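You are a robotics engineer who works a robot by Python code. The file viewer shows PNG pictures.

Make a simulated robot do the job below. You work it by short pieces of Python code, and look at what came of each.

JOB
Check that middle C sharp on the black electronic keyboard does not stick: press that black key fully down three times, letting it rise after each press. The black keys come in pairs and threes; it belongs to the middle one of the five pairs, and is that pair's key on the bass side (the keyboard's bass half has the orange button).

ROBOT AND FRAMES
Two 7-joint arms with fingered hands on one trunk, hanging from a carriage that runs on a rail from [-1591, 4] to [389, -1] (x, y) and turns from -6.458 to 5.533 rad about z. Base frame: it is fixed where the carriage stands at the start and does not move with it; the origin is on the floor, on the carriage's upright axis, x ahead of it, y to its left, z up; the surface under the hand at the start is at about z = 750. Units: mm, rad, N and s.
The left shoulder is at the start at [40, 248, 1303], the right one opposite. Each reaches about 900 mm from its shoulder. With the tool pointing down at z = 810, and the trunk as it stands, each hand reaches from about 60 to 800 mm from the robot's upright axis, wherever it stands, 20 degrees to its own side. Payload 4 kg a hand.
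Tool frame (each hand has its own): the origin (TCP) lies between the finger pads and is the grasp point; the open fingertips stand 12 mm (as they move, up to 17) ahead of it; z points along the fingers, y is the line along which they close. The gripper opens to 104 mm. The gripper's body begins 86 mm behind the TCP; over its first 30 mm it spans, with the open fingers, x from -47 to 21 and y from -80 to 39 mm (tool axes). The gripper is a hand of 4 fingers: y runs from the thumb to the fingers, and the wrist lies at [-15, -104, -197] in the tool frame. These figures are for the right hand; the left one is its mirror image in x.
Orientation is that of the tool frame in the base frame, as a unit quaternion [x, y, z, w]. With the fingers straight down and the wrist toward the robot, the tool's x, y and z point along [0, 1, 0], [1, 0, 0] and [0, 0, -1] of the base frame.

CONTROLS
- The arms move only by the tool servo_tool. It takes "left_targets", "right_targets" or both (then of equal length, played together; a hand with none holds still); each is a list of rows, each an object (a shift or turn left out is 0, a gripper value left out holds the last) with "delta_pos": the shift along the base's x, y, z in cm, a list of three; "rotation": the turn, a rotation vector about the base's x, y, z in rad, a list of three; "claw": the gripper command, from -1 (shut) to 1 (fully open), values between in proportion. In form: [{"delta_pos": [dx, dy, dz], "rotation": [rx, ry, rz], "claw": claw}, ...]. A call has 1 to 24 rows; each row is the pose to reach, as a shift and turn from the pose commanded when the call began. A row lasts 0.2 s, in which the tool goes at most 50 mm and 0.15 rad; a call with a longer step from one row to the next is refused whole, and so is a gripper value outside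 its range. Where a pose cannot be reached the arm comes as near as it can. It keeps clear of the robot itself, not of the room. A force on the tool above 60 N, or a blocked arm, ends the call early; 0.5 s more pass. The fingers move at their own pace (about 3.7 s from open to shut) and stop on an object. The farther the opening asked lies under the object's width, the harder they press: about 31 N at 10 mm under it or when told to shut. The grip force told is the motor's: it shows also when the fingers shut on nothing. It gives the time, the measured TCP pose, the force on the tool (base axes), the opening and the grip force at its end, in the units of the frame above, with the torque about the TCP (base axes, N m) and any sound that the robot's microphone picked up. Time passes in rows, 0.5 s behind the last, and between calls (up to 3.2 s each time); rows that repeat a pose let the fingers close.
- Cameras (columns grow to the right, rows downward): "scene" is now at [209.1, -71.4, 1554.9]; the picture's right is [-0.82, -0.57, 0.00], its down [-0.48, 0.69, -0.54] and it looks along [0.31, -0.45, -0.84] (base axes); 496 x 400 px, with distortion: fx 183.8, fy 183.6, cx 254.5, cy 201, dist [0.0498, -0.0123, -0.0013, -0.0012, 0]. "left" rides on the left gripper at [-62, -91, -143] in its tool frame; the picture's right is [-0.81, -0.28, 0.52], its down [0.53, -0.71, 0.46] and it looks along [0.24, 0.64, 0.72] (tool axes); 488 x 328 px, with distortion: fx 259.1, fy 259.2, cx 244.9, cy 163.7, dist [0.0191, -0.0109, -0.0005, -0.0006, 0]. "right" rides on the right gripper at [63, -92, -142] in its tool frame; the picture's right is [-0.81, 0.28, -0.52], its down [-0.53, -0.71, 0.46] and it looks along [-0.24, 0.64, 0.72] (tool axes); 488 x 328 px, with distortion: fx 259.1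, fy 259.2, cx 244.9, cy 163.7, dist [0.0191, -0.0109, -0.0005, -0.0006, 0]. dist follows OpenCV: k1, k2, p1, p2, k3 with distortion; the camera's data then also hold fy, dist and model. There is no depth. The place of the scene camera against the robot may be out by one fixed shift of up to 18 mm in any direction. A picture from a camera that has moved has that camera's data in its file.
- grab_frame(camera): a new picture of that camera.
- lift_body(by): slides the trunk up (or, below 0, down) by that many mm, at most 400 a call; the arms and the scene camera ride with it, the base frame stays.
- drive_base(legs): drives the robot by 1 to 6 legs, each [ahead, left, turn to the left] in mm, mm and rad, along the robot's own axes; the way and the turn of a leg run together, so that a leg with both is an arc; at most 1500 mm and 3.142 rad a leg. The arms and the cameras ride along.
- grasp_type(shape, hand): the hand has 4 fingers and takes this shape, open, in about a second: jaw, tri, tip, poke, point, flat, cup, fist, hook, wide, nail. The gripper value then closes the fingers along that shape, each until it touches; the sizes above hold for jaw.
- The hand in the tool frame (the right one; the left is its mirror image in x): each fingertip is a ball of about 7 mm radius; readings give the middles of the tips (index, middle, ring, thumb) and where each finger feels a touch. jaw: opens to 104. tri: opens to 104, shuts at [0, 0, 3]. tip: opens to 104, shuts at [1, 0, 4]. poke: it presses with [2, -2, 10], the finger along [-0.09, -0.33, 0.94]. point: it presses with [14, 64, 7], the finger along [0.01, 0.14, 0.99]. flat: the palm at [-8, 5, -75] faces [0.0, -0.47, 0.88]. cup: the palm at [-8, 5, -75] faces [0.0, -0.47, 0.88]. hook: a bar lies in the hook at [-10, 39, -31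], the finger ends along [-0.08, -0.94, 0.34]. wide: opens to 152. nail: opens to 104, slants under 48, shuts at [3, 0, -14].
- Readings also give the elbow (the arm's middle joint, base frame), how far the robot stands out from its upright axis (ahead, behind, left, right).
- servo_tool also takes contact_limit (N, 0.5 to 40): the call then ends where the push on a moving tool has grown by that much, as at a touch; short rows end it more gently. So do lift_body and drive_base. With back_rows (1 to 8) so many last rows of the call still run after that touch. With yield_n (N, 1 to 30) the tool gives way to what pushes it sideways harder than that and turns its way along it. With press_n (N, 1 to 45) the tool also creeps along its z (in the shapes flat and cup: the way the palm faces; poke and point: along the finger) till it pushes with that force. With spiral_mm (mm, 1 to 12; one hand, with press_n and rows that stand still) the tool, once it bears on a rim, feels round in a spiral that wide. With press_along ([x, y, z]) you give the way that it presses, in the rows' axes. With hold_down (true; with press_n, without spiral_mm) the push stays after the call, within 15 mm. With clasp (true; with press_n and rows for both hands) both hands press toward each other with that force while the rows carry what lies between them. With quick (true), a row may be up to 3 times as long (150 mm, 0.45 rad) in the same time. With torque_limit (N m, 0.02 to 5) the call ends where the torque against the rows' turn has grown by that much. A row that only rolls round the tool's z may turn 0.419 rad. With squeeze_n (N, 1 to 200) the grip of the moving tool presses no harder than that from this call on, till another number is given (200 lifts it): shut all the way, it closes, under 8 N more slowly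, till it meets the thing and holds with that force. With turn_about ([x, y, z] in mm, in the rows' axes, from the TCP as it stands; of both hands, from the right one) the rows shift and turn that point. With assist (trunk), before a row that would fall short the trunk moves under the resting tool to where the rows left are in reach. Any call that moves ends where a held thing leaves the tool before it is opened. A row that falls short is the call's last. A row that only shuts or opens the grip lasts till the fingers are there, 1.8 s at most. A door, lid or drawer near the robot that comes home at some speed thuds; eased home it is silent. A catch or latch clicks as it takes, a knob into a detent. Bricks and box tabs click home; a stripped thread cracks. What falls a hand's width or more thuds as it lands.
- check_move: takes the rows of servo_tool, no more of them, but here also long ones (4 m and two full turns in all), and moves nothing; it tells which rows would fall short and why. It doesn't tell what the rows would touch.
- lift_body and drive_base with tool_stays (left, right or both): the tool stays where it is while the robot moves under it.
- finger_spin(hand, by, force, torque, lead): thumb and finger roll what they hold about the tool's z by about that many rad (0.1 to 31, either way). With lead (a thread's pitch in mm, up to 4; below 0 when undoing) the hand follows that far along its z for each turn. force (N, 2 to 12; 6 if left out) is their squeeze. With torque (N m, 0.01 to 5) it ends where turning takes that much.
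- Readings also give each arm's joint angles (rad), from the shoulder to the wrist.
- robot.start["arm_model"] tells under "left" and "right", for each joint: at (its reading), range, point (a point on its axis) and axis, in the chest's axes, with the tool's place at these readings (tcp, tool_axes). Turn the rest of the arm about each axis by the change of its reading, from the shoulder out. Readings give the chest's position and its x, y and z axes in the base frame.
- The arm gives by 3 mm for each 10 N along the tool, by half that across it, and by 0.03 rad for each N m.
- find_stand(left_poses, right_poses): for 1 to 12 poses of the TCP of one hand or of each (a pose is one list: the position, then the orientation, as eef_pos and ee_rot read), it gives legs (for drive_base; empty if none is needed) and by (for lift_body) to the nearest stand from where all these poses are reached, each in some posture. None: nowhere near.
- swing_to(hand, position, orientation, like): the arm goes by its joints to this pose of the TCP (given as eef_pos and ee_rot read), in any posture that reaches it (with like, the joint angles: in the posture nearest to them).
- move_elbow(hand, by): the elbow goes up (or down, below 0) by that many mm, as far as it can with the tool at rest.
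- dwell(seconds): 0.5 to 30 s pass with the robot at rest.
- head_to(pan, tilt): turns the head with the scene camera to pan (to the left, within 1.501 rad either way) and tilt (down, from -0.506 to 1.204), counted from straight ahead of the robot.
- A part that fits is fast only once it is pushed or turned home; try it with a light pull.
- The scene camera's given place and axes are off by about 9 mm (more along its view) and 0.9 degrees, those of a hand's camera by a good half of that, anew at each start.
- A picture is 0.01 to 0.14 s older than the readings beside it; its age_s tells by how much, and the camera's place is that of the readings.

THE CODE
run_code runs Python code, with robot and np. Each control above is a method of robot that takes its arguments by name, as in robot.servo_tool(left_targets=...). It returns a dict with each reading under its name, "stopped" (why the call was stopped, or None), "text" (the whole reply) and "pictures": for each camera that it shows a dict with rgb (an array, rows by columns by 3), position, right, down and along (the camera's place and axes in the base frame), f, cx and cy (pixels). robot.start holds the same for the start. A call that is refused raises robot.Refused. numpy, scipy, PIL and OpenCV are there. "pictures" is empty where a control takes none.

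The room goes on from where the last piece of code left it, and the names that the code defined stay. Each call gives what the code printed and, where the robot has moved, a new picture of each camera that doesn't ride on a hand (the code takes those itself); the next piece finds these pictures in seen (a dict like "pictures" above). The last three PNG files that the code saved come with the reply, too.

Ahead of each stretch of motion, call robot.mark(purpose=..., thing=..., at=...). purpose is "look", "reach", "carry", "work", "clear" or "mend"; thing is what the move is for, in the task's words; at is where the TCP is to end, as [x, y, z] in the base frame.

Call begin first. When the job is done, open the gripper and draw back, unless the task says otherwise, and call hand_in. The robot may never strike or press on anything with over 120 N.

Request:
begin()

```text
The code runs in /workdir/runs/start0.
t: 0.0
left_eef_pos: [386.9, -35.1, 1017.6]
left_ee_rot: [0.707, 0.707, 0.001, 0.0]
left_ft_force: [0.3, 0.6, 0.3]
left_wrist_torque: [0.03, 0.03, 0.0]
left_opening: 103.7
left_finger_force: 0.2
left_shape: jaw
left_fingertips: [[-6.3, 57.7, 2.8], [10.6, 59.7, 3.8], [27.9, 59.5, 0.4], [-0.3, -59.0, 1.0]]
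left_joint angles: [0.155, -0.112, -0.84, 2.166, -0.45, -1.866, 0.613]
left_elbow: [107.8, 188.6, 990.4]
right_eef_pos: [350.4, -495.0, 1106.8]
right_ee_rot: [0.707, 0.707, 0.0, -0.001]
right_ft_force: [0.5, 0.7, -0.2]
right_wrist_torque: [0.04, 0.01, -0.02]
right_opening: 103.5
right_finger_force: 0.0
right_shape: jaw
right_fingertips: [[5.8, 57.7, 3.0], [-10.7, 59.1, 4.0], [-28.3, 59.5, 0.3], [-0.2, -59.3, 1.8]]
right_joint angles: [0.19, 2.559, -0.864, 2.302, 0.119, 0.119, 2.026]
right_elbow: [11.7, -446.1, 1558.7]
trunk travel left (down, up): [-425.0, 338.0]
robot x, y, heading: [-1.0, 2.8, 0.001]
stands out: [463.0, 94.0, 311.0, 561.0]
chest position: [-0.3, -0.8, 1302.7]
chest axes: [[1.0, 0.0, 0.0], [0.0, 1.0, 0.0], [0.0, 0.0, 1.0]]
head pan, tilt: [-0.969, 0.995]
at 0 s; pictures: scene
```

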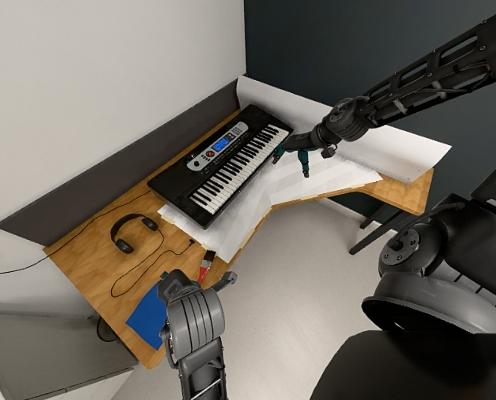

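```python
from PIL import Image
import cv2
print(robot.start.keys())
def show(p,name,box=None,s=3):
    im=Image.fromarray(p['rgb'])
    if box: im=im.crop(box)
    im=im.resize((im.width*s,im.height*s),Image.BICUBIC); im.save(name)
P={}
for c in ['scene','left','right']:
    r=robot.grab_frame(camera=c)
    P[c]=r['pictures'][c]
    print(c,{k:v for k,v in P[c].items() if k!='rgb'})
show(P['scene'],'s.png',(130,90,320,250),6)
show(P['left'],'l.png',None,2)
show(P['right'],'r.png',None,2)
print(robot.start['arm_model'])
```

```text
dict_keys(['stopped', 'text', 't', 'left_eef_pos', 'left_ee_rot', 'left_ft_force', 'left_wrist_torque', 'left_opening', 'left_finger_force', 'left_shape', 'left_fingertips', 'left_joint angles', 'left_elbow', 'right_eef_pos', 'right_ee_rot', 'right_ft_force', 'right_wrist_torque', 'right_opening', 'right_finger_force', 'right_shape', 'right_fingertips', 'right_joint angles', 'right_elbow', 'trunk travel left (down, up)', 'robot x, y, heading', 'stands out', 'chest position', 'chest axes', 'head pan, tilt', 'pictures', 'arm_model'])
scene {'position': array([ 209.1,  -71.4, 1554.9]), 'right': array([-0.8237, -0.567 ,  0.    ]), 'down': array([-0.4757,  0.6911, -0.5441]), 'along': array([ 0.3085, -0.4482, -0.839 ]), 'f': 183.8, 'cx': 254.5, 'cy': 201.0, 'fy': 183.6, 'dist': array([ 0.0498, -0.0123, -0.0013, -0.0012,  0.    ]), 'model': 'radial', 'age_s': 0.03}
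left {'position': array([ 296.7,  -96.8, 1160.3]), 'right': array([-0.276 , -0.8106, -0.5164]), 'down': array([-0.7125,  0.5332, -0.4561]), 'along': array([ 0.6451,  0.2421, -0.7247]), 'f': 259.1, 'cx': 244.9, 'cy': 163.7, 'fy': 259.2, 'dist': array([ 0.0191, -0.0109, -0.0005, -0.0006,  0.    ]), 'model': 'radial', 'age_s': 0.044}
right {'position': array([ 258.2, -430.1, 1249.4]), 'right': array([ 0.2753, -0.8101,  0.5177]), 'down': array([-0.7131, -0.5332, -0.4552]), 'along': array([ 0.6447, -0.2439, -0.7244]), 'f': 259.1, 'cx': 244.9, 'cy': 163.7, 'fy': 259.2, 'dist': array([ 0.0191, -0.0109, -0.0005, -0.0006,  0.    ]), 'model': 'radial', 'age_s': 0.018}
{'left': {'at': [0.15499, -0.1117, -0.83968, 2.16508, -0.45047, -1.86593, 0.61296], 'range': [[-1.15192, 2.96706], [-0.40143, 2.56563], [-2.56563, 2.56563], [0.03491, 2.51327], [-2.86234, 2.86234], [-2.00713, 2.00713], [-3.00197, 3.00197]], 'point': [[40.0, 176.5, 0.0], [40.0, 248.3, 0.0], [54.9, 237.4, -95.6], [109.6, 189.3, -312.9], [175.3, 111.8, -255.6], [282.9, -19.8, -87.6], [316.0, -19.7, -131.5]], 'axis': [[0.0, -1.0, 0.0], [0.988, 0.0, 0.1543], [-0.1533, 0.1115, 0.9819], [-0.747, -0.6636, -0.0413], [-0.4501, 0.5505, -0.7031], [-0.4594, -0.818, -0.3463], [-0.6017, -0.0002, 0.7987]], 'slides': [False, False, False, False, False, False, False], 'tcp': [387.3, -34.7, -284.8], 'tool_axes': [[-0.0001, 1.0, 0.0002], [1.0, 0.0001, -0.0001], [-0.0001, 0.0002, -1.0]]}, 'right': {'at': [0.19042, 2.55778, -0.86446, 2.30139, 0.11851, 0.11816, 2.02545], 'range': [[-1.15192, 2.96706], [-0.40143, 2.56563], [-2.56563, 2.56563], [0.03491, 2.51327], [-2.86234, 2.86234], [-2.00713, 2.00713], [-3.00197, 3.00197]], 'point': [[40.0, -176.5, 0.0], [40.0, -248.3, 0.0], [24.6, -301.9, 79.8], [10.8, -446.6, 257.0], [93.8, -484.1, 184.1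], [246.6, -509.2, 2.0], [279.7, -509.1, -41.9]], 'axis': [[0.0, -1.0, 0.0], [-0.9819, 0.0, -0.1892], [-0.1579, -0.5512, 0.8193], [0.6793, 0.5416, 0.4953], [0.6392, -0.1049, -0.7619], [0.7171, 0.4392, 0.5411], [0.6019, 0.001, -0.7985]], 'slides': [False, False, False, False, False, False, False], 'tcp': [351.0, -494.0, -195.2], 'tool_axes': [[-0.0006, 1.0, 0.0008], [1.0, 0.0006, 0.0002], [0.0002, 0.0008, -1.0]]}}
at 0 s; pictures: s.png, l.png, r.png
```

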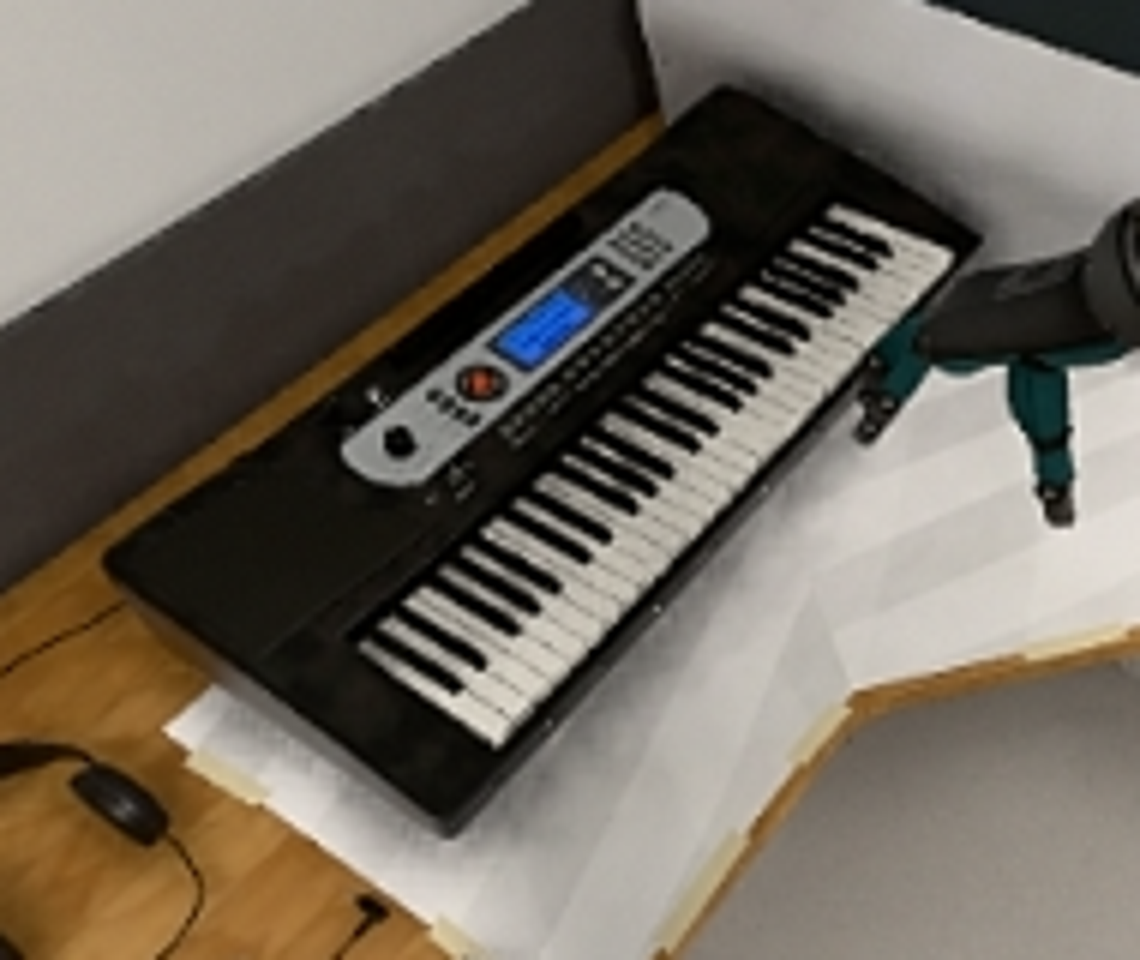

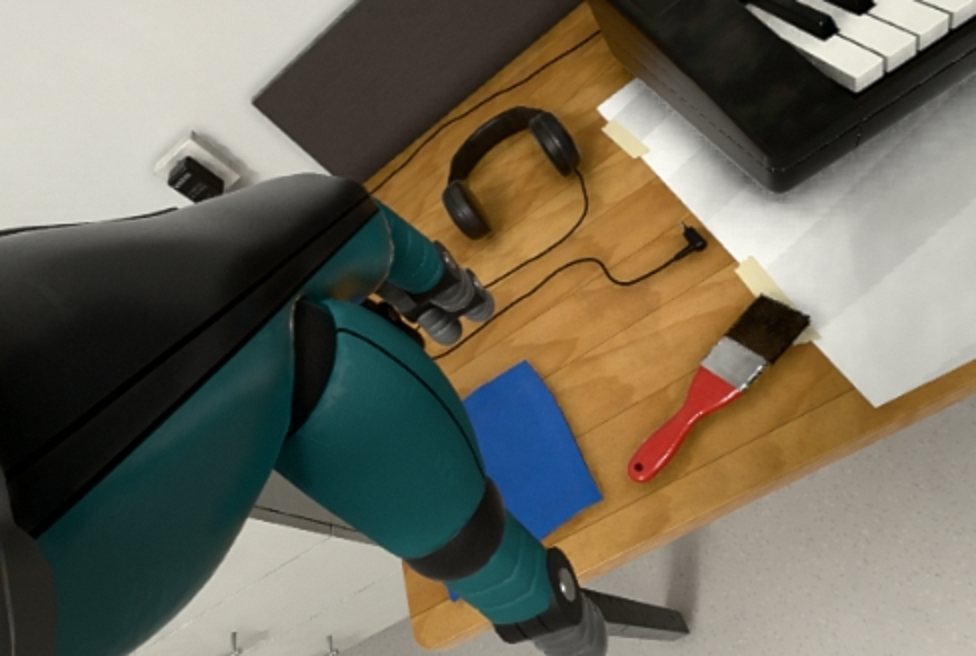

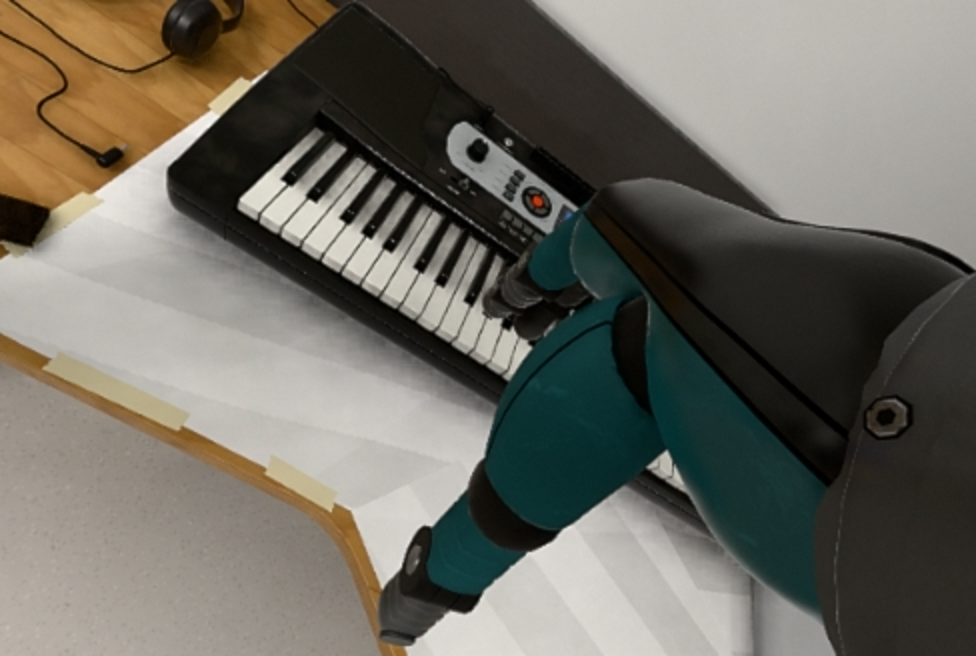

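```python
def avg(c,n=6):
    ps=[robot.grab_frame(camera=c)['pictures'][c] for _ in range(n)]
    p=dict(ps[-1]); p['rgb']=np.mean([q['rgb'].astype(float) for q in ps],0).round().astype(np.uint8); return p
for c in P: P[c]=avg(c,4)
def ray(p,u,v):
    K=np.array([[p['f'],0,p['cx']],[0,p.get('fy',p['f']),p['cy']],[0,0,1]])
    x,y=cv2.undistortPoints(np.array([[[u,v]]],float),K,np.array(p['dist']))[0,0]
    d=x*p['right']+y*p['down']+p['along']; return np.array(p['position']),d/np.linalg.norm(d)
def proj(p,X):
    X=np.atleast_2d(X)-p['position']
    Xc=np.stack([X@p['right'],X@p['down'],X@p['along']],1)
    K=np.array([[p['f'],0,p['cx']],[0,p.get('fy',p['f']),p['cy']],[0,0,1]])
    return cv2.projectPoints(Xc,np.zeros(3),np.zeros(3),K,np.array(p['dist']))[0][:,0]
def onz(p,u,v,z):
    o,d=ray(p,u,v); return o+d*(z-o[2])/d[2]
def tri(rs):
    A=np.zeros((3,3));b=np.zeros(3)
    for o,d in rs:
        M=np.eye(3)-np.outer(d,d);A+=M;b+=M@o
    X=np.linalg.solve(A,b)
    return X,[np.linalg.norm(np.cross(X-o,d)) for o,d in rs]
show(P['scene'],'s.png',(180,115,300,225),9)
show(P['right'],'r.png',(110,50,280,200),7)
show(P['left'],'l.png',(360,0,488,100),7)
```

```text
at 0 s; pictures: s.png, r.png, l.png
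```

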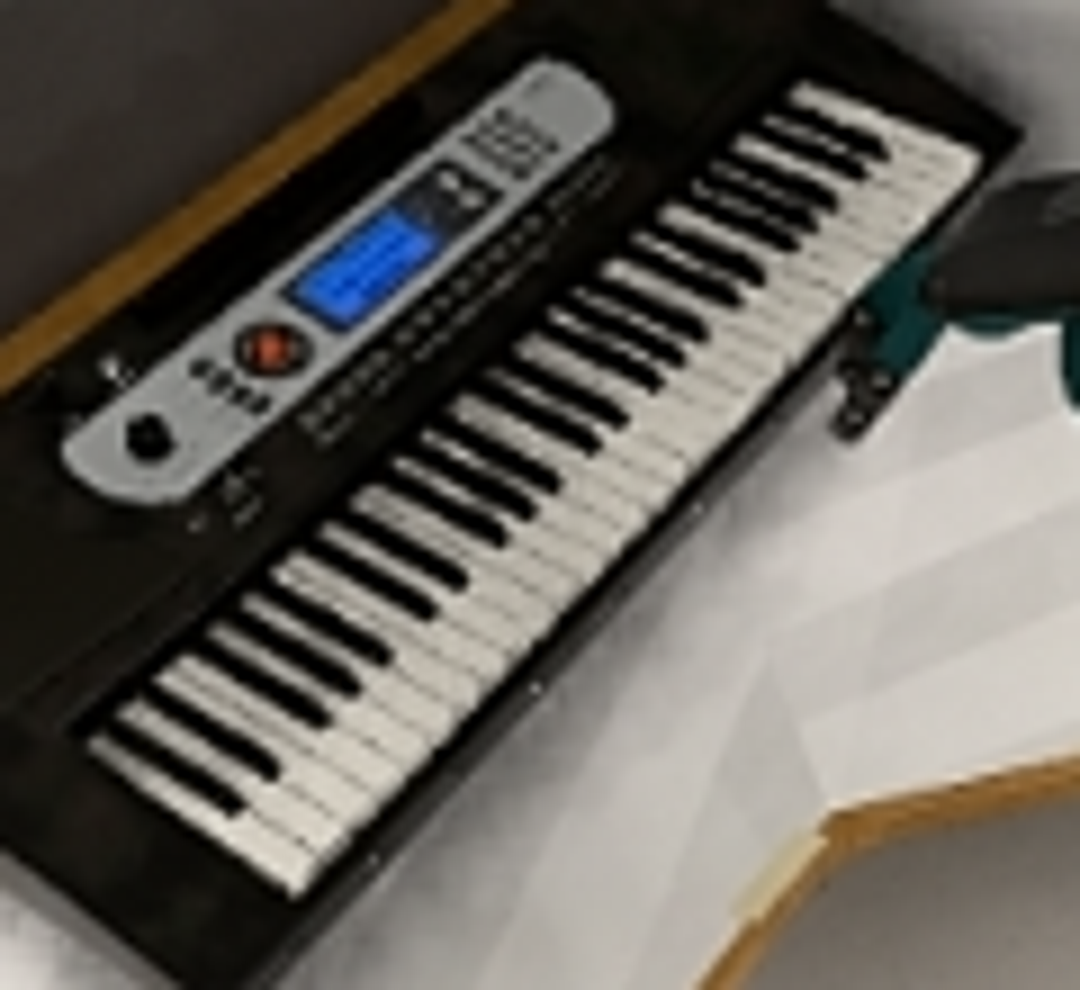

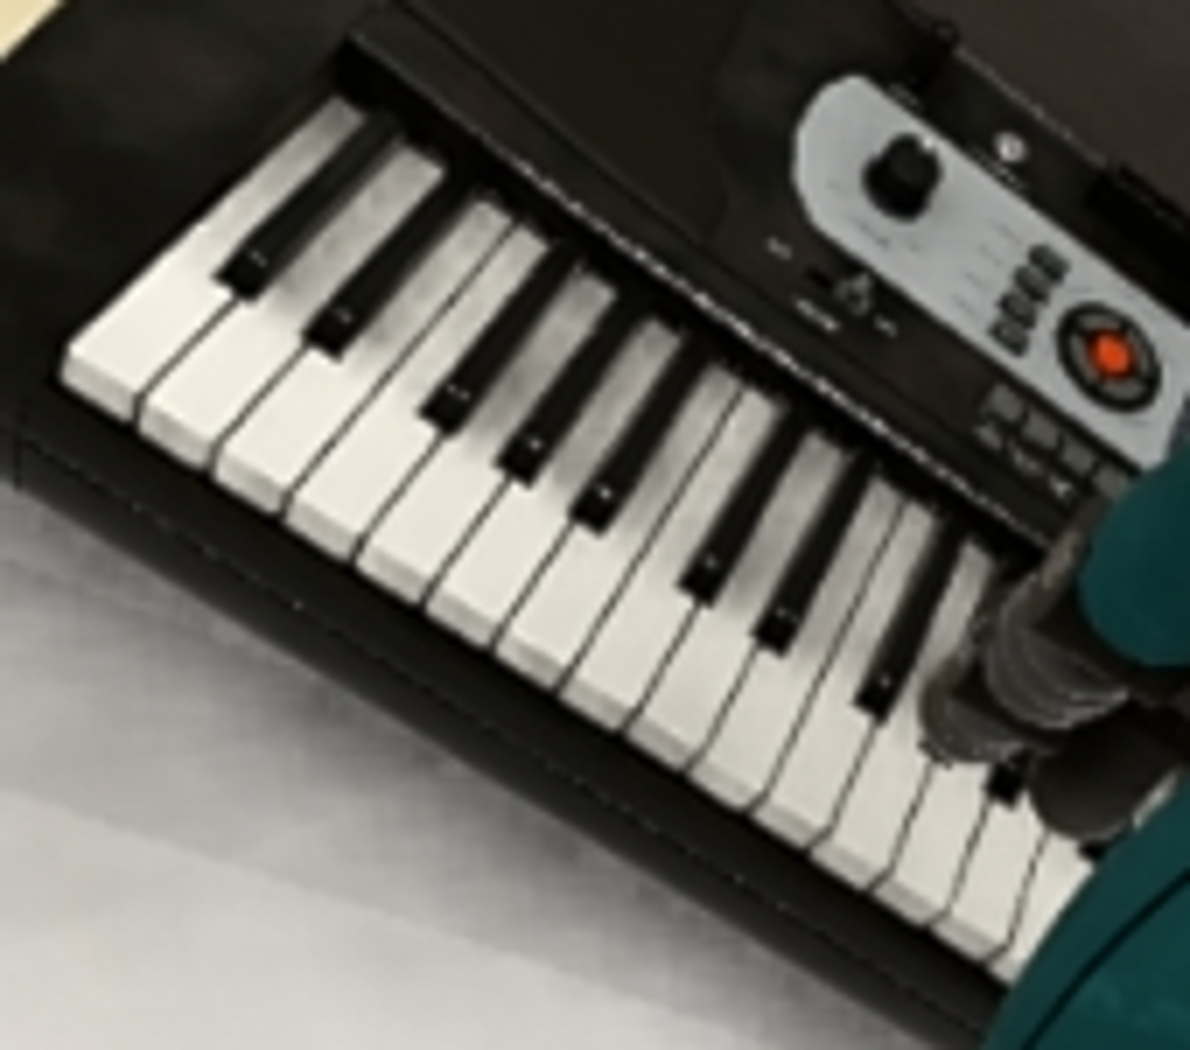

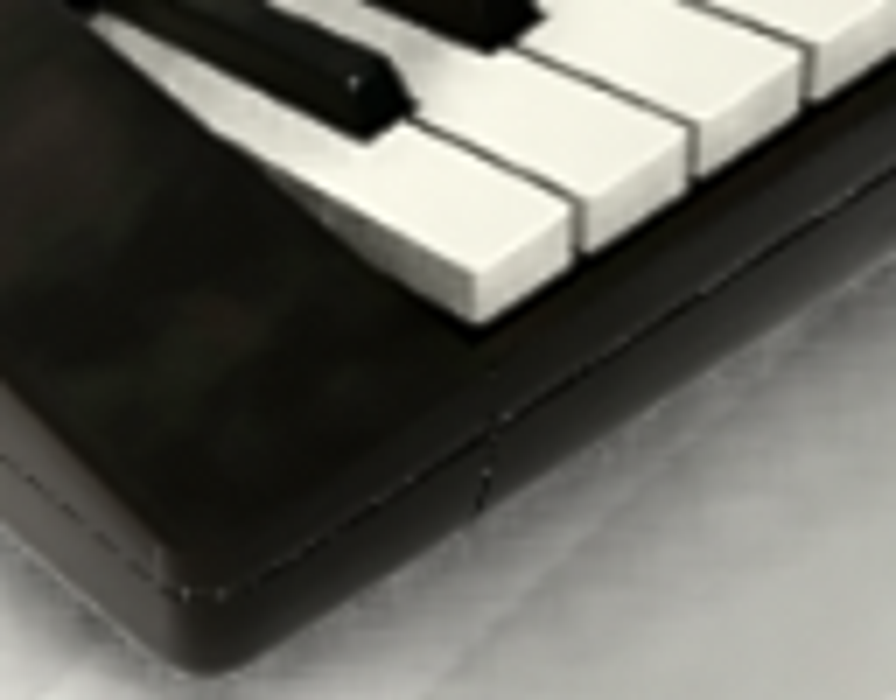

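```python
def px(box,s,u,v): return (box[0]+(u+.5)/s-.5, box[1]+(v+.5)/s-.5)
S=lambda u,v: px((180,115),9,u,v); Rr=lambda u,v: px((110,50),7,u,v); L=lambda u,v: px((360,0),7,u,v)
ps,pl,pr=P['scene'],P['left'],P['right']
pairs={'corner':(S(297,888),L(476,272),Rr(66,350)),
'gap1':(None,L(575,200),Rr(140,398)),
'gap2':(None,L(692,123),Rr(216,450)),
'gap3':(None,L(808,46),Rr(288,497)),
'b1 base L':(None,L(367,143),Rr(215,278)),
'b1 base R':(None,L(420,110),Rr(250,301)),
'orange':(S(270,350),None,Rr(1110,355)),
'knob':(S(150,438),None,Rr(903,175)),
}
for k,v in pairs.items():
    rs=[ray(p,*q) for p,q in zip((ps,pl,pr),v) if q]
    print(k,tri(rs))
    if len(rs)==3: print(tri(rs[1:]),tri(rs[:2]),tri(rs[::2]))
```

```text
corner (array([ 580.80253838, -298.68205425,  848.66654267]), [np.float64(7.299423646571015), np.float64(5.838003126341717), np.float64(3.0136210977839424)])
(array([ 575.42328369, -301.79396691,  853.40419375]), [np.float64(1.4082205580474585), np.float64(1.4082205580474905)]) (array([ 570.54450882, -290.49063418,  865.67466576]), [np.float64(5.585281902743714), np.float64(5.58528190274372)]) (array([ 590.44950672, -296.07730634,  833.8807488 ]), [np.float64(1.0541063102370136), np.float64(1.0541063102368637)])
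gap1 (array([ 576.06596493, -321.88949563,  853.287107  ]), [np.float64(2.001448248604963), np.float64(2.001448248604846)])
gap2 (array([ 575.31814939, -343.64967449,  853.47747845]), [np.float64(2.2917063250606855), np.float64(2.2917063250606446)])
gap3 (array([ 574.59034824, -364.47191628,  854.12802754]), [np.float64(2.360379349306073), np.float64(2.360379349306081)])
b1 base L (array([ 624.02707318, -314.27464411,  852.85798561]), [np.float64(0.8867720874432382), np.float64(0.886772087443295)])
b1 base R (array([ 623.31734507, -324.86536899,  853.16927966]), [np.float64(0.5131016962849053), np.float64(0.5131016962848524)])
orange (array([ 836.52796594, -557.41548502,  860.08186009]), [np.float64(0.7517837997461795), np.float64(0.7517837997462322)])
knob (array([ 832.87419846, -457.09433704,  871.30116633]), [np.float64(0.12371616199974929), np.float64(0.12371616199952476)])
at 0 s; pictures: none, as the robot has not moved
```

```python
for z in (835,845,853):
    a=onz(ps,*S(297,888),z); b=onz(ps,*S(983,157),z)
    print(z,a,b,np.linalg.norm(a-b)/36, onz(ps,*S(595,447),z))
    a=onz(pr,*Rr(140,398),z); b=onz(pr,*Rr(1008,945),z)
    print('   r',a,b,np.linalg.norm(a-b)/13, onz(pr,*Rr(1095,855),z))
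def rect(p,z,x0,x1,y0,y1,s=1.5):
    ys=np.arange(y0,y1,-1/s); xs=np.arange(x1,x0,-1/s)
    Y,X=np.meshgrid(ys,xs)
    uv=proj(p,np.stack([X.ravel(),Y.ravel(),np.full(X.size,z)],1)).reshape(X.shape+(2,)).astype(np.float32)
    return cv2.remap(p['rgb'],uv[...,0],uv[...,1],cv2.INTER_CUBIC)
Image.fromarray(np.vstack([rect(p,848,480,920,-200,-1200,1.2) for p in (ps,pr)])).save('a.png')
show(ps,'s.png',None,3)
```

```text
835 [ 590.97700433 -296.24683737  835.        ] [ 585.97036079 -988.17086849  835.        ] 19.22061512483089 [ 645.71598471 -622.49088695  835.        ]
   r [ 588.07665737 -317.45100263  835.        ] [ 590.562154   -605.03141839  835.        ] 22.12239664389813 [ 642.10196009 -624.32859532  835.        ]
845 [ 585.6724203  -293.12353084  845.        ] [ 580.73532313 -975.43617106  845.        ] 18.95362505503188 [ 639.65103146 -614.83578365  845.        ]
   r [ 580.11631332 -320.16936646  845.        ] [ 582.54183175 -600.81010038  845.        ] 21.588555026043455 [ 632.83791665 -619.64161184  845.        ]
853 [ 581.42875307 -290.62488561  853.        ] [ 576.54729301 -965.24841311  853.        ] 18.740032999192668 [ 634.79906886 -608.711701    853.        ]
   r [ 573.74803808 -322.34405753  853.        ] [ 576.12557395 -597.43304597  853.        ] 21.1614817317597 [ 625.4266819  -615.89202506  853.        ]
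at 0 s; pictures: a.png, s.png
```

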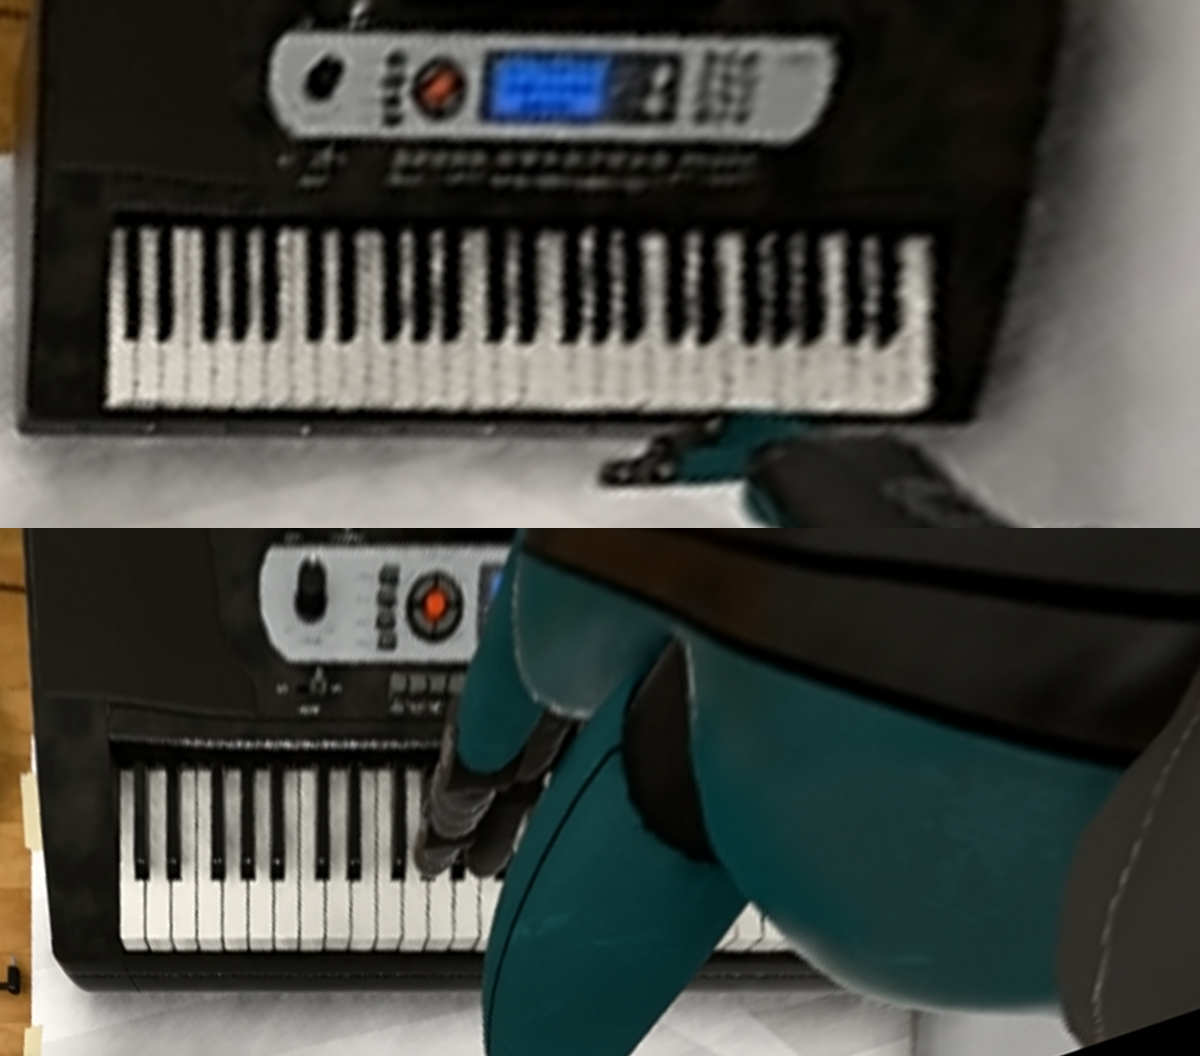

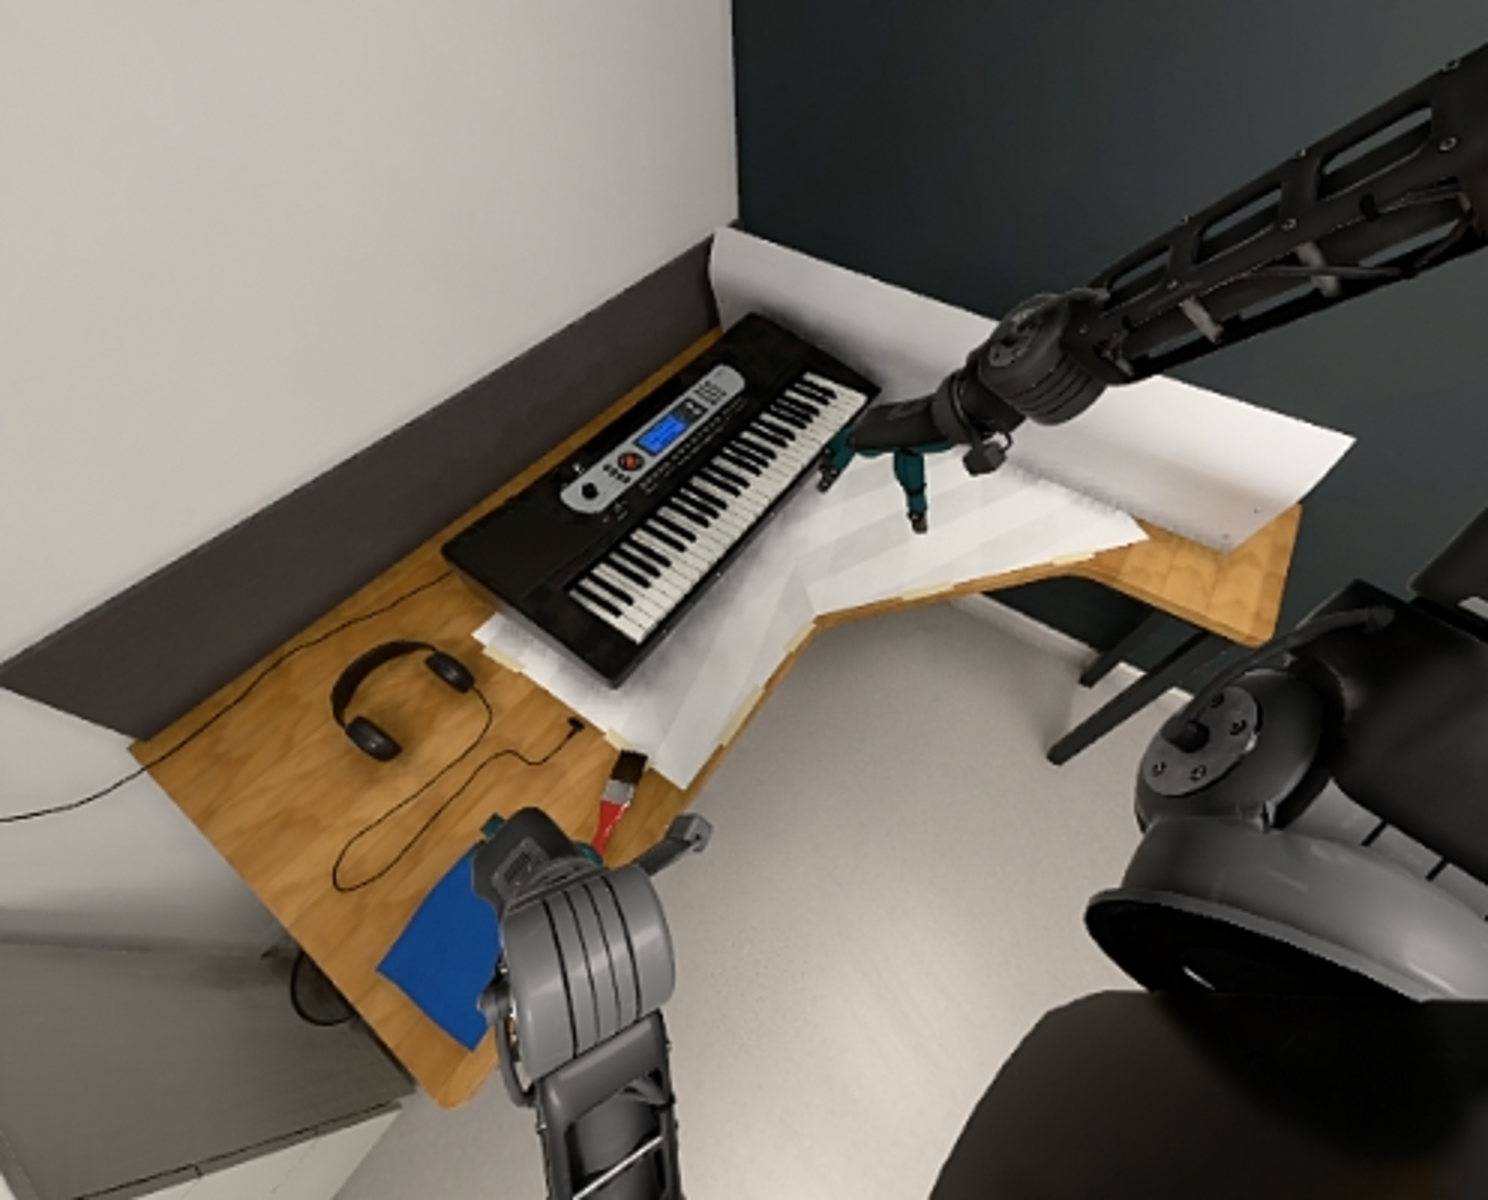

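```python
from scipy.spatial.transform import Rotation as Rot
st=robot.start
R0=Rot.from_quat(st['right_ee_rot']); p0=np.array(st['right_eef_pos'])
for n,q in {'desk near corner':(445/3,1108/3),'desk inner':(818/3,628/3),'desk far':(130/3,750/3),'corner':(720/3,330/3)}.items(): print(n,onz(ps,*q,750))
for pitch,yaw in [(0,0),(-0.2,0),(-0.33,0),(-0.2,-0.4),(-0.33,-0.4)]:
    dR=Rot.from_rotvec([0,0,yaw])*Rot.from_rotvec([0,pitch,0])
    q=(dR*R0).as_quat()
    print(pitch,yaw,'finger',(dR*R0).apply([-.09,-.33,.94]))
    print(robot.find_stand(right_poses=[[650,-618,z,*q] for z in (930,850)])['text'])
    print(robot.check_move(right_targets=[{'delta_pos':((np.array([650,-618,z])-p0)/10).tolist(),'rotation':dR.as_rotvec().tolist()} for z in (930,850)])['text'])
```

```text
desk near corner [419.45623904 219.68537185 750.        ]
desk inner [ 400.60970883 -512.07402153  750.        ]
desk far [1105.7697815   217.77729972  750.        ]
corner [ 1059.09421379 -1114.03453941   750.        ]
0 0 finger [-0.33132932 -0.08867068 -0.93965866]
legs: [[152.5, -0.4, 0.0]]
by: -100.0
right hand would fall short: row 1, 2 (row 1: joint 1 at its end (1 is at the shoulder); short by 50.0 mm and 0.0 rad; the last pose is in reach with the trunk moved by -50.0 mm; with assist the robot looks for a place from which the rows are in reach)
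right fingertips at the last pose, as now bent (base frame): [[709.0, -611.0, 848.0], [710.0, -628.0, 847.0], [710.0, -645.0, 851.0], [592.0, -617.0, 849.0]]
-0.2 0 finger [-0.13804344 -0.08867068 -0.98675302]
legs: [[150.0, -0.4, 0.0]]
by: -100.0
right hand would fall short: row 1, 2 (row 1: joint 1 at its end (1 is at the shoulder); short by 43.0 mm and 0.017 rad; another posture of the arm reaches the last pose; with assist the robot looks for a place from which the rows are in reach)
right fingertips at the last pose, as now bent (base frame): [[708.0, -611.0, 859.0], [709.0, -628.0, 858.0], [709.0, -645.0, 862.0], [593.0, -617.0, 837.0]]
-0.33 0 finger [-0.00896173 -0.08867068 -0.99632183]
legs: [[77.5, -0.2, 0.0]]
by: -200.0
right hand would fall short: row 1, 2 (row 1: joint 1 at its end (1 is at the shoulder); short by 66.0 mm and 0.052 rad; another posture of the arm reaches the last pose; with assist the robot looks for a place from which the rows are in reach)
right fingertips at the last pose, as now bent (base frame): [[706.0, -611.0, 867.0], [708.0, -628.0, 866.0], [706.0, -645.0, 870.0], [595.0, -617.0, 830.0]]
-0.2 -0.4 finger [-0.16167641 -0.02791446 -0.98675302]
legs: [[77.5, -0.2, 0.0]]
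by: -100.0
right hand would fall short: row 1, 2 (row 1: joint 1 at its end (1 is at the shoulder); short by 27.0 mm and 0.035 rad; another posture of the arm reaches the last pose; with assist the robot looks for a place from which the rows are in reach)
right fingertips at the last pose, as now bent (base frame): [[706.0, -634.0, 859.0], [700.0, -650.0, 858.0], [693.0, -665.0, 862.0], [598.0, -595.0, 837.0]]
-0.33 -0.4 finger [-0.04278429 -0.07818124 -0.99632183]
legs: [[77.5, -0.2, 0.0]]
by: -100.0
right hand would fall short: row 1, 2 (row 1: joint 1 at its end (1 is at the shoulder); short by 29.0 mm and 0.035 rad; another posture of the arm reaches the last pose; with assist the robot looks for a place from which the rows are in reach)
right fingertips at the last pose, as now bent (base frame): [[704.0, -633.0, 867.0], [699.0, -649.0, 866.0], [691.0, -664.0, 870.0], [600.0, -596.0, 830.0]]
at 0 s; pictures: scene
```

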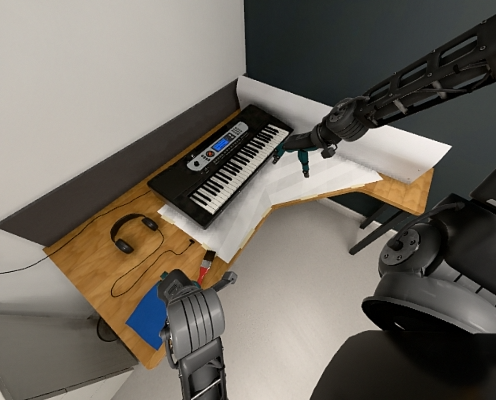

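```python
for d,h in [(150,0),(200,0),(230,0),(150,100),(180,60)]:
  for pitch in (0,-0.2,-0.33):
    dR=Rot.from_rotvec([0,pitch,0])
    t=robot.check_move(right_targets=[{'delta_pos':((np.array([x-d,-618,z+h])-p0)/10).tolist(),'rotation':dR.as_rotvec().tolist()} for x,z in ((650,930),(650,845),(670,815))])['text']
    print(d,h,pitch,t.split('\n')[0])
```

```text
150 0 0 right hand would fall short: row 2, 3 (row 2: joint 1 at its end (1 is at the shoulder); short by 25.0 mm and 0.0 rad; another posture of the arm reaches the last pose; with assist the robot looks for a place from which the rows are in reach)
150 0 -0.2 every row is in reach
150 0 -0.33 every row is in reach
200 0 0 every row is in reach
200 0 -0.2 every row is in reach
200 0 -0.33 every row is in reach
230 0 0 every row is in reach
230 0 -0.2 every row is in reach
230 0 -0.33 right hand would fall short: row 2 (row 2: joint 3 at its end (1 is at the shoulder); short by 38.0 mm and 0.0 rad; another posture of the arm reaches the last pose; with assist the robot looks for a place from which the rows are in reach)
150 100 0 every row is in reach
150 100 -0.2 every row is in reach
150 100 -0.33 every row is in reach
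180 60 0 every row is in reach
180 60 -0.2 every row is in reach
180 60 -0.33 every row is in reach
at 0 s; pictures: scene
```

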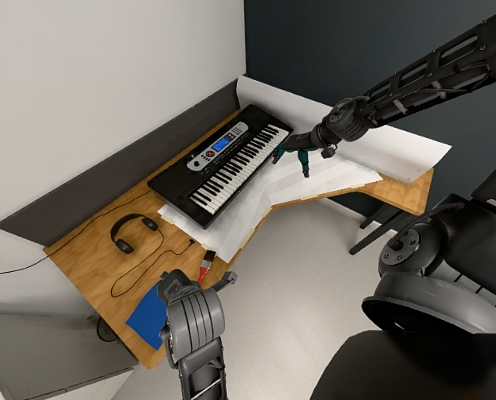

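```python
robot.mark(purpose="reach",thing="middle C sharp key",at=[540,-495,1107])
r=robot.drive_base(legs=[[190,0,0]])
print(r['stopped'])
r=robot.grasp_type(shape='poke',hand='right')
print(r['text'])
r1=r
pr1=avg('right',3); ps1=avg('scene',3); pl1=avg('left',3)
show(pr1,'r.png',None,3); show(pl1,'l.png',None,2)
```

```text
None
t: 3.5
left_eef_pos: [576.0, -35.0, 1017.1]
left_ee_rot: [0.706, 0.708, 0.001, 0.0]
left_ft_force: [0.7, -0.2, 0.3]
left_wrist_torque: [0.01, 0.01, 0.0]
left_opening: 103.8
left_finger_force: 0.1
left_shape: jaw
left_fingertips: [[-6.3, 57.7, 2.8], [10.6, 59.7, 3.8], [27.9, 59.5, 0.4], [-0.3, -59.0, 1.0]]
left_joint angles: [0.155, -0.112, -0.84, 2.166, -0.45, -1.866, 0.613]
left_elbow: [297.6, 189.1, 988.1]
right_eef_pos: [539.6, -493.2, 1106.6]
right_ee_rot: [0.707, 0.708, 0.0, -0.001]
right_ft_force: [-0.8, -0.1, -0.4]
right_wrist_torque: [0.01, -0.01, 0.02]
right_opening: 0.0
right_finger_force: 0.0
right_shape: poke
right_fingertips: [[2.1, 4.7, 4.0], [-9.3, -4.2, -45.1], [-24.6, -8.3, -49.8], [10.3, 1.0, -39.5]]
right_joint angles: [0.19, 2.557, -0.866, 2.302, 0.119, 0.119, 2.025]
right_elbow: [201.8, -446.2, 1558.8]
trunk travel left (down, up): [-425.0, 338.0]
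robot x, y, heading: [190.1, -2.3, 0.002]
stands out: [463.0, 94.0, 311.0, 561.0]
chest position: [188.8, -0.2, 1302.5]
chest axes: [[1.0, 0.0019, 0.0], [-0.0019, 1.0, 0.0], [0.0, 0.0, 1.0]]
head pan, tilt: [-0.969, 0.995]
at 3 s; pictures: scene, r.png, l.png
```

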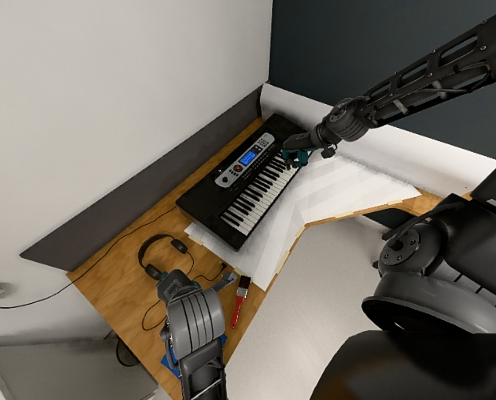

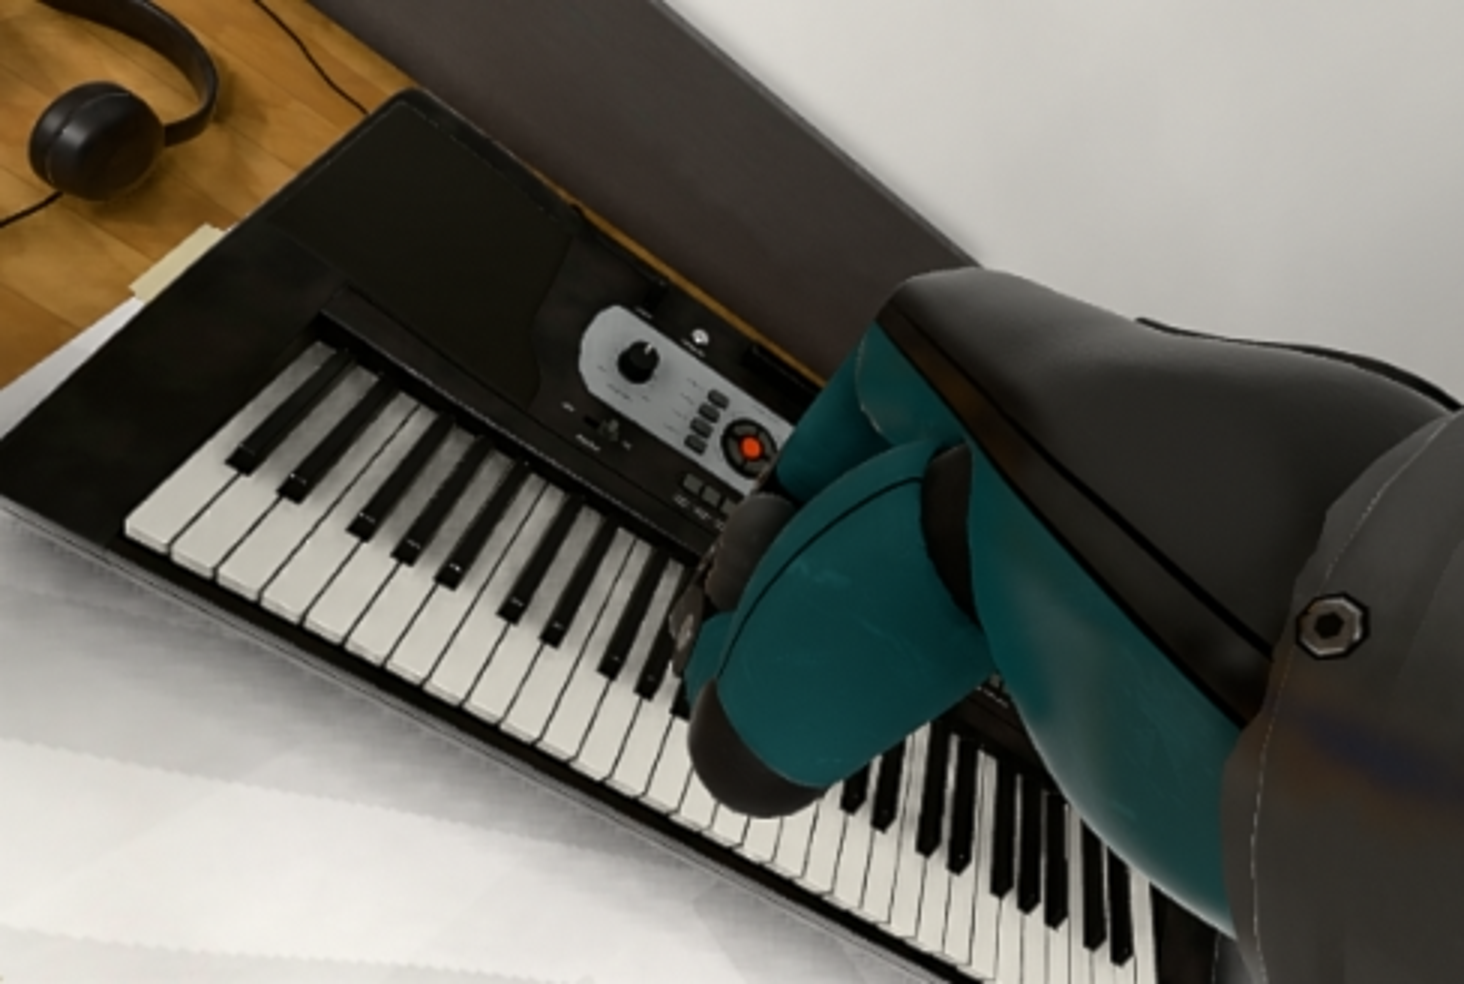

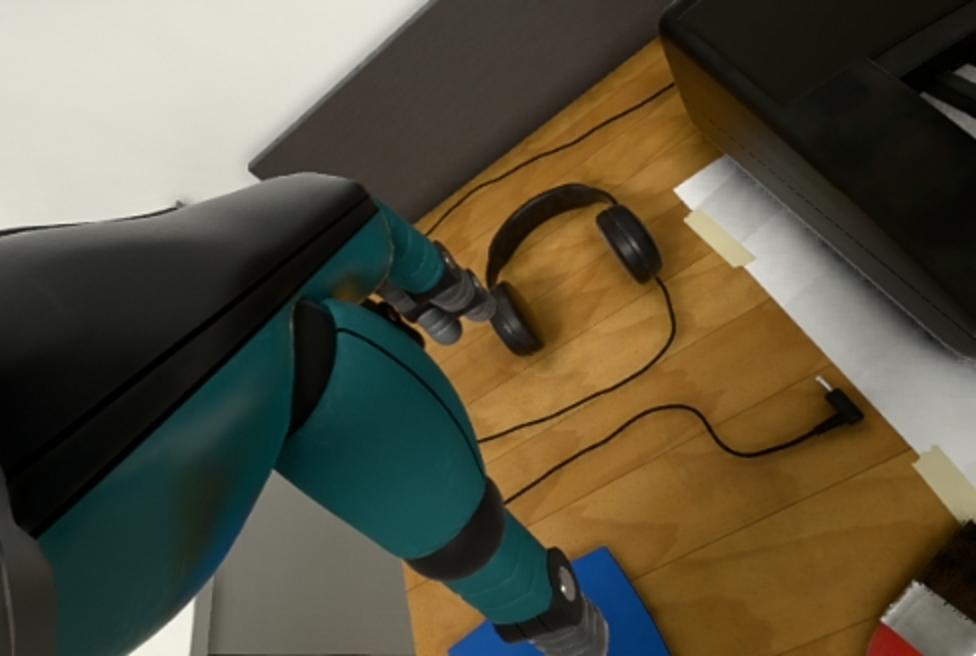

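```python
from PIL import ImageDraw
def zoom(p,box,s,gamma=1.0):
    a=(255*(p['rgb']/255.)**gamma).astype(np.uint8)
    im=Image.fromarray(a).crop(box); return im.resize((im.width*s,im.height*s),Image.BICUBIC)
tips=np.array(st['right_fingertips'])
W=p0+R0.apply(tips)
uv=proj(pr,W); print(uv)
print('cam in tool',R0.inv().apply(pr['position']-p0),[R0.inv().apply(pr[k]) for k in ('right','down','along')])
R1=Rot.from_quat(r1['right_ee_rot']);p1=np.array(r1['right_eef_pos'])
print('cam in tool',R1.inv().apply(pr1['position']-p1),[R1.inv().apply(pr1[k]) for k in ('right','down','along')])
def ball(p,X,rad):
    d=X-p['position'];d/=np.linalg.norm(d);a=np.cross(d,[0,0,1]);a/=np.linalg.norm(a);b=np.cross(d,a)
    t=np.linspace(0,2*np.pi,40)[:,None]
    return proj(p,X+rad*(np.cos(t)*a+np.sin(t)*b))
for name,box in (('a.png',(225,110,305,185)),('b.png',(170,250,250,328))):
    s=12; im=zoom(pr,box,s,0.6); d=ImageDraw.Draw(im)
    for X in W:
        c=(ball(pr,X,7)-box[:2]+.5)*s
        d.line([tuple(x) for x in c],fill=(255,0,0),width=1)
    im.save(name)
```

```text
[[261.31964644 152.84311208]
 [276.31444514 162.76048414]
 [294.87822611 171.35599223]
 [221.11284047 305.09141065]]
cam in tool [  65.10153996  -92.40153996 -142.37750843] [array([-0.80936667,  0.27456667, -0.51923418]), array([-0.53384403, -0.71245597,  0.45545354]), array([-0.24492372,  0.64572372,  0.72314169])]
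cam in tool [  63.53123021  -92.51098836 -141.77975815] [array([-0.81005611,  0.27362283, -0.51863327]), array([-0.53273699, -0.71280882,  0.45605419]), array([-0.24483542,  0.64577845,  0.72324303])]
at 3 s; pictures: a.png, b.png
```

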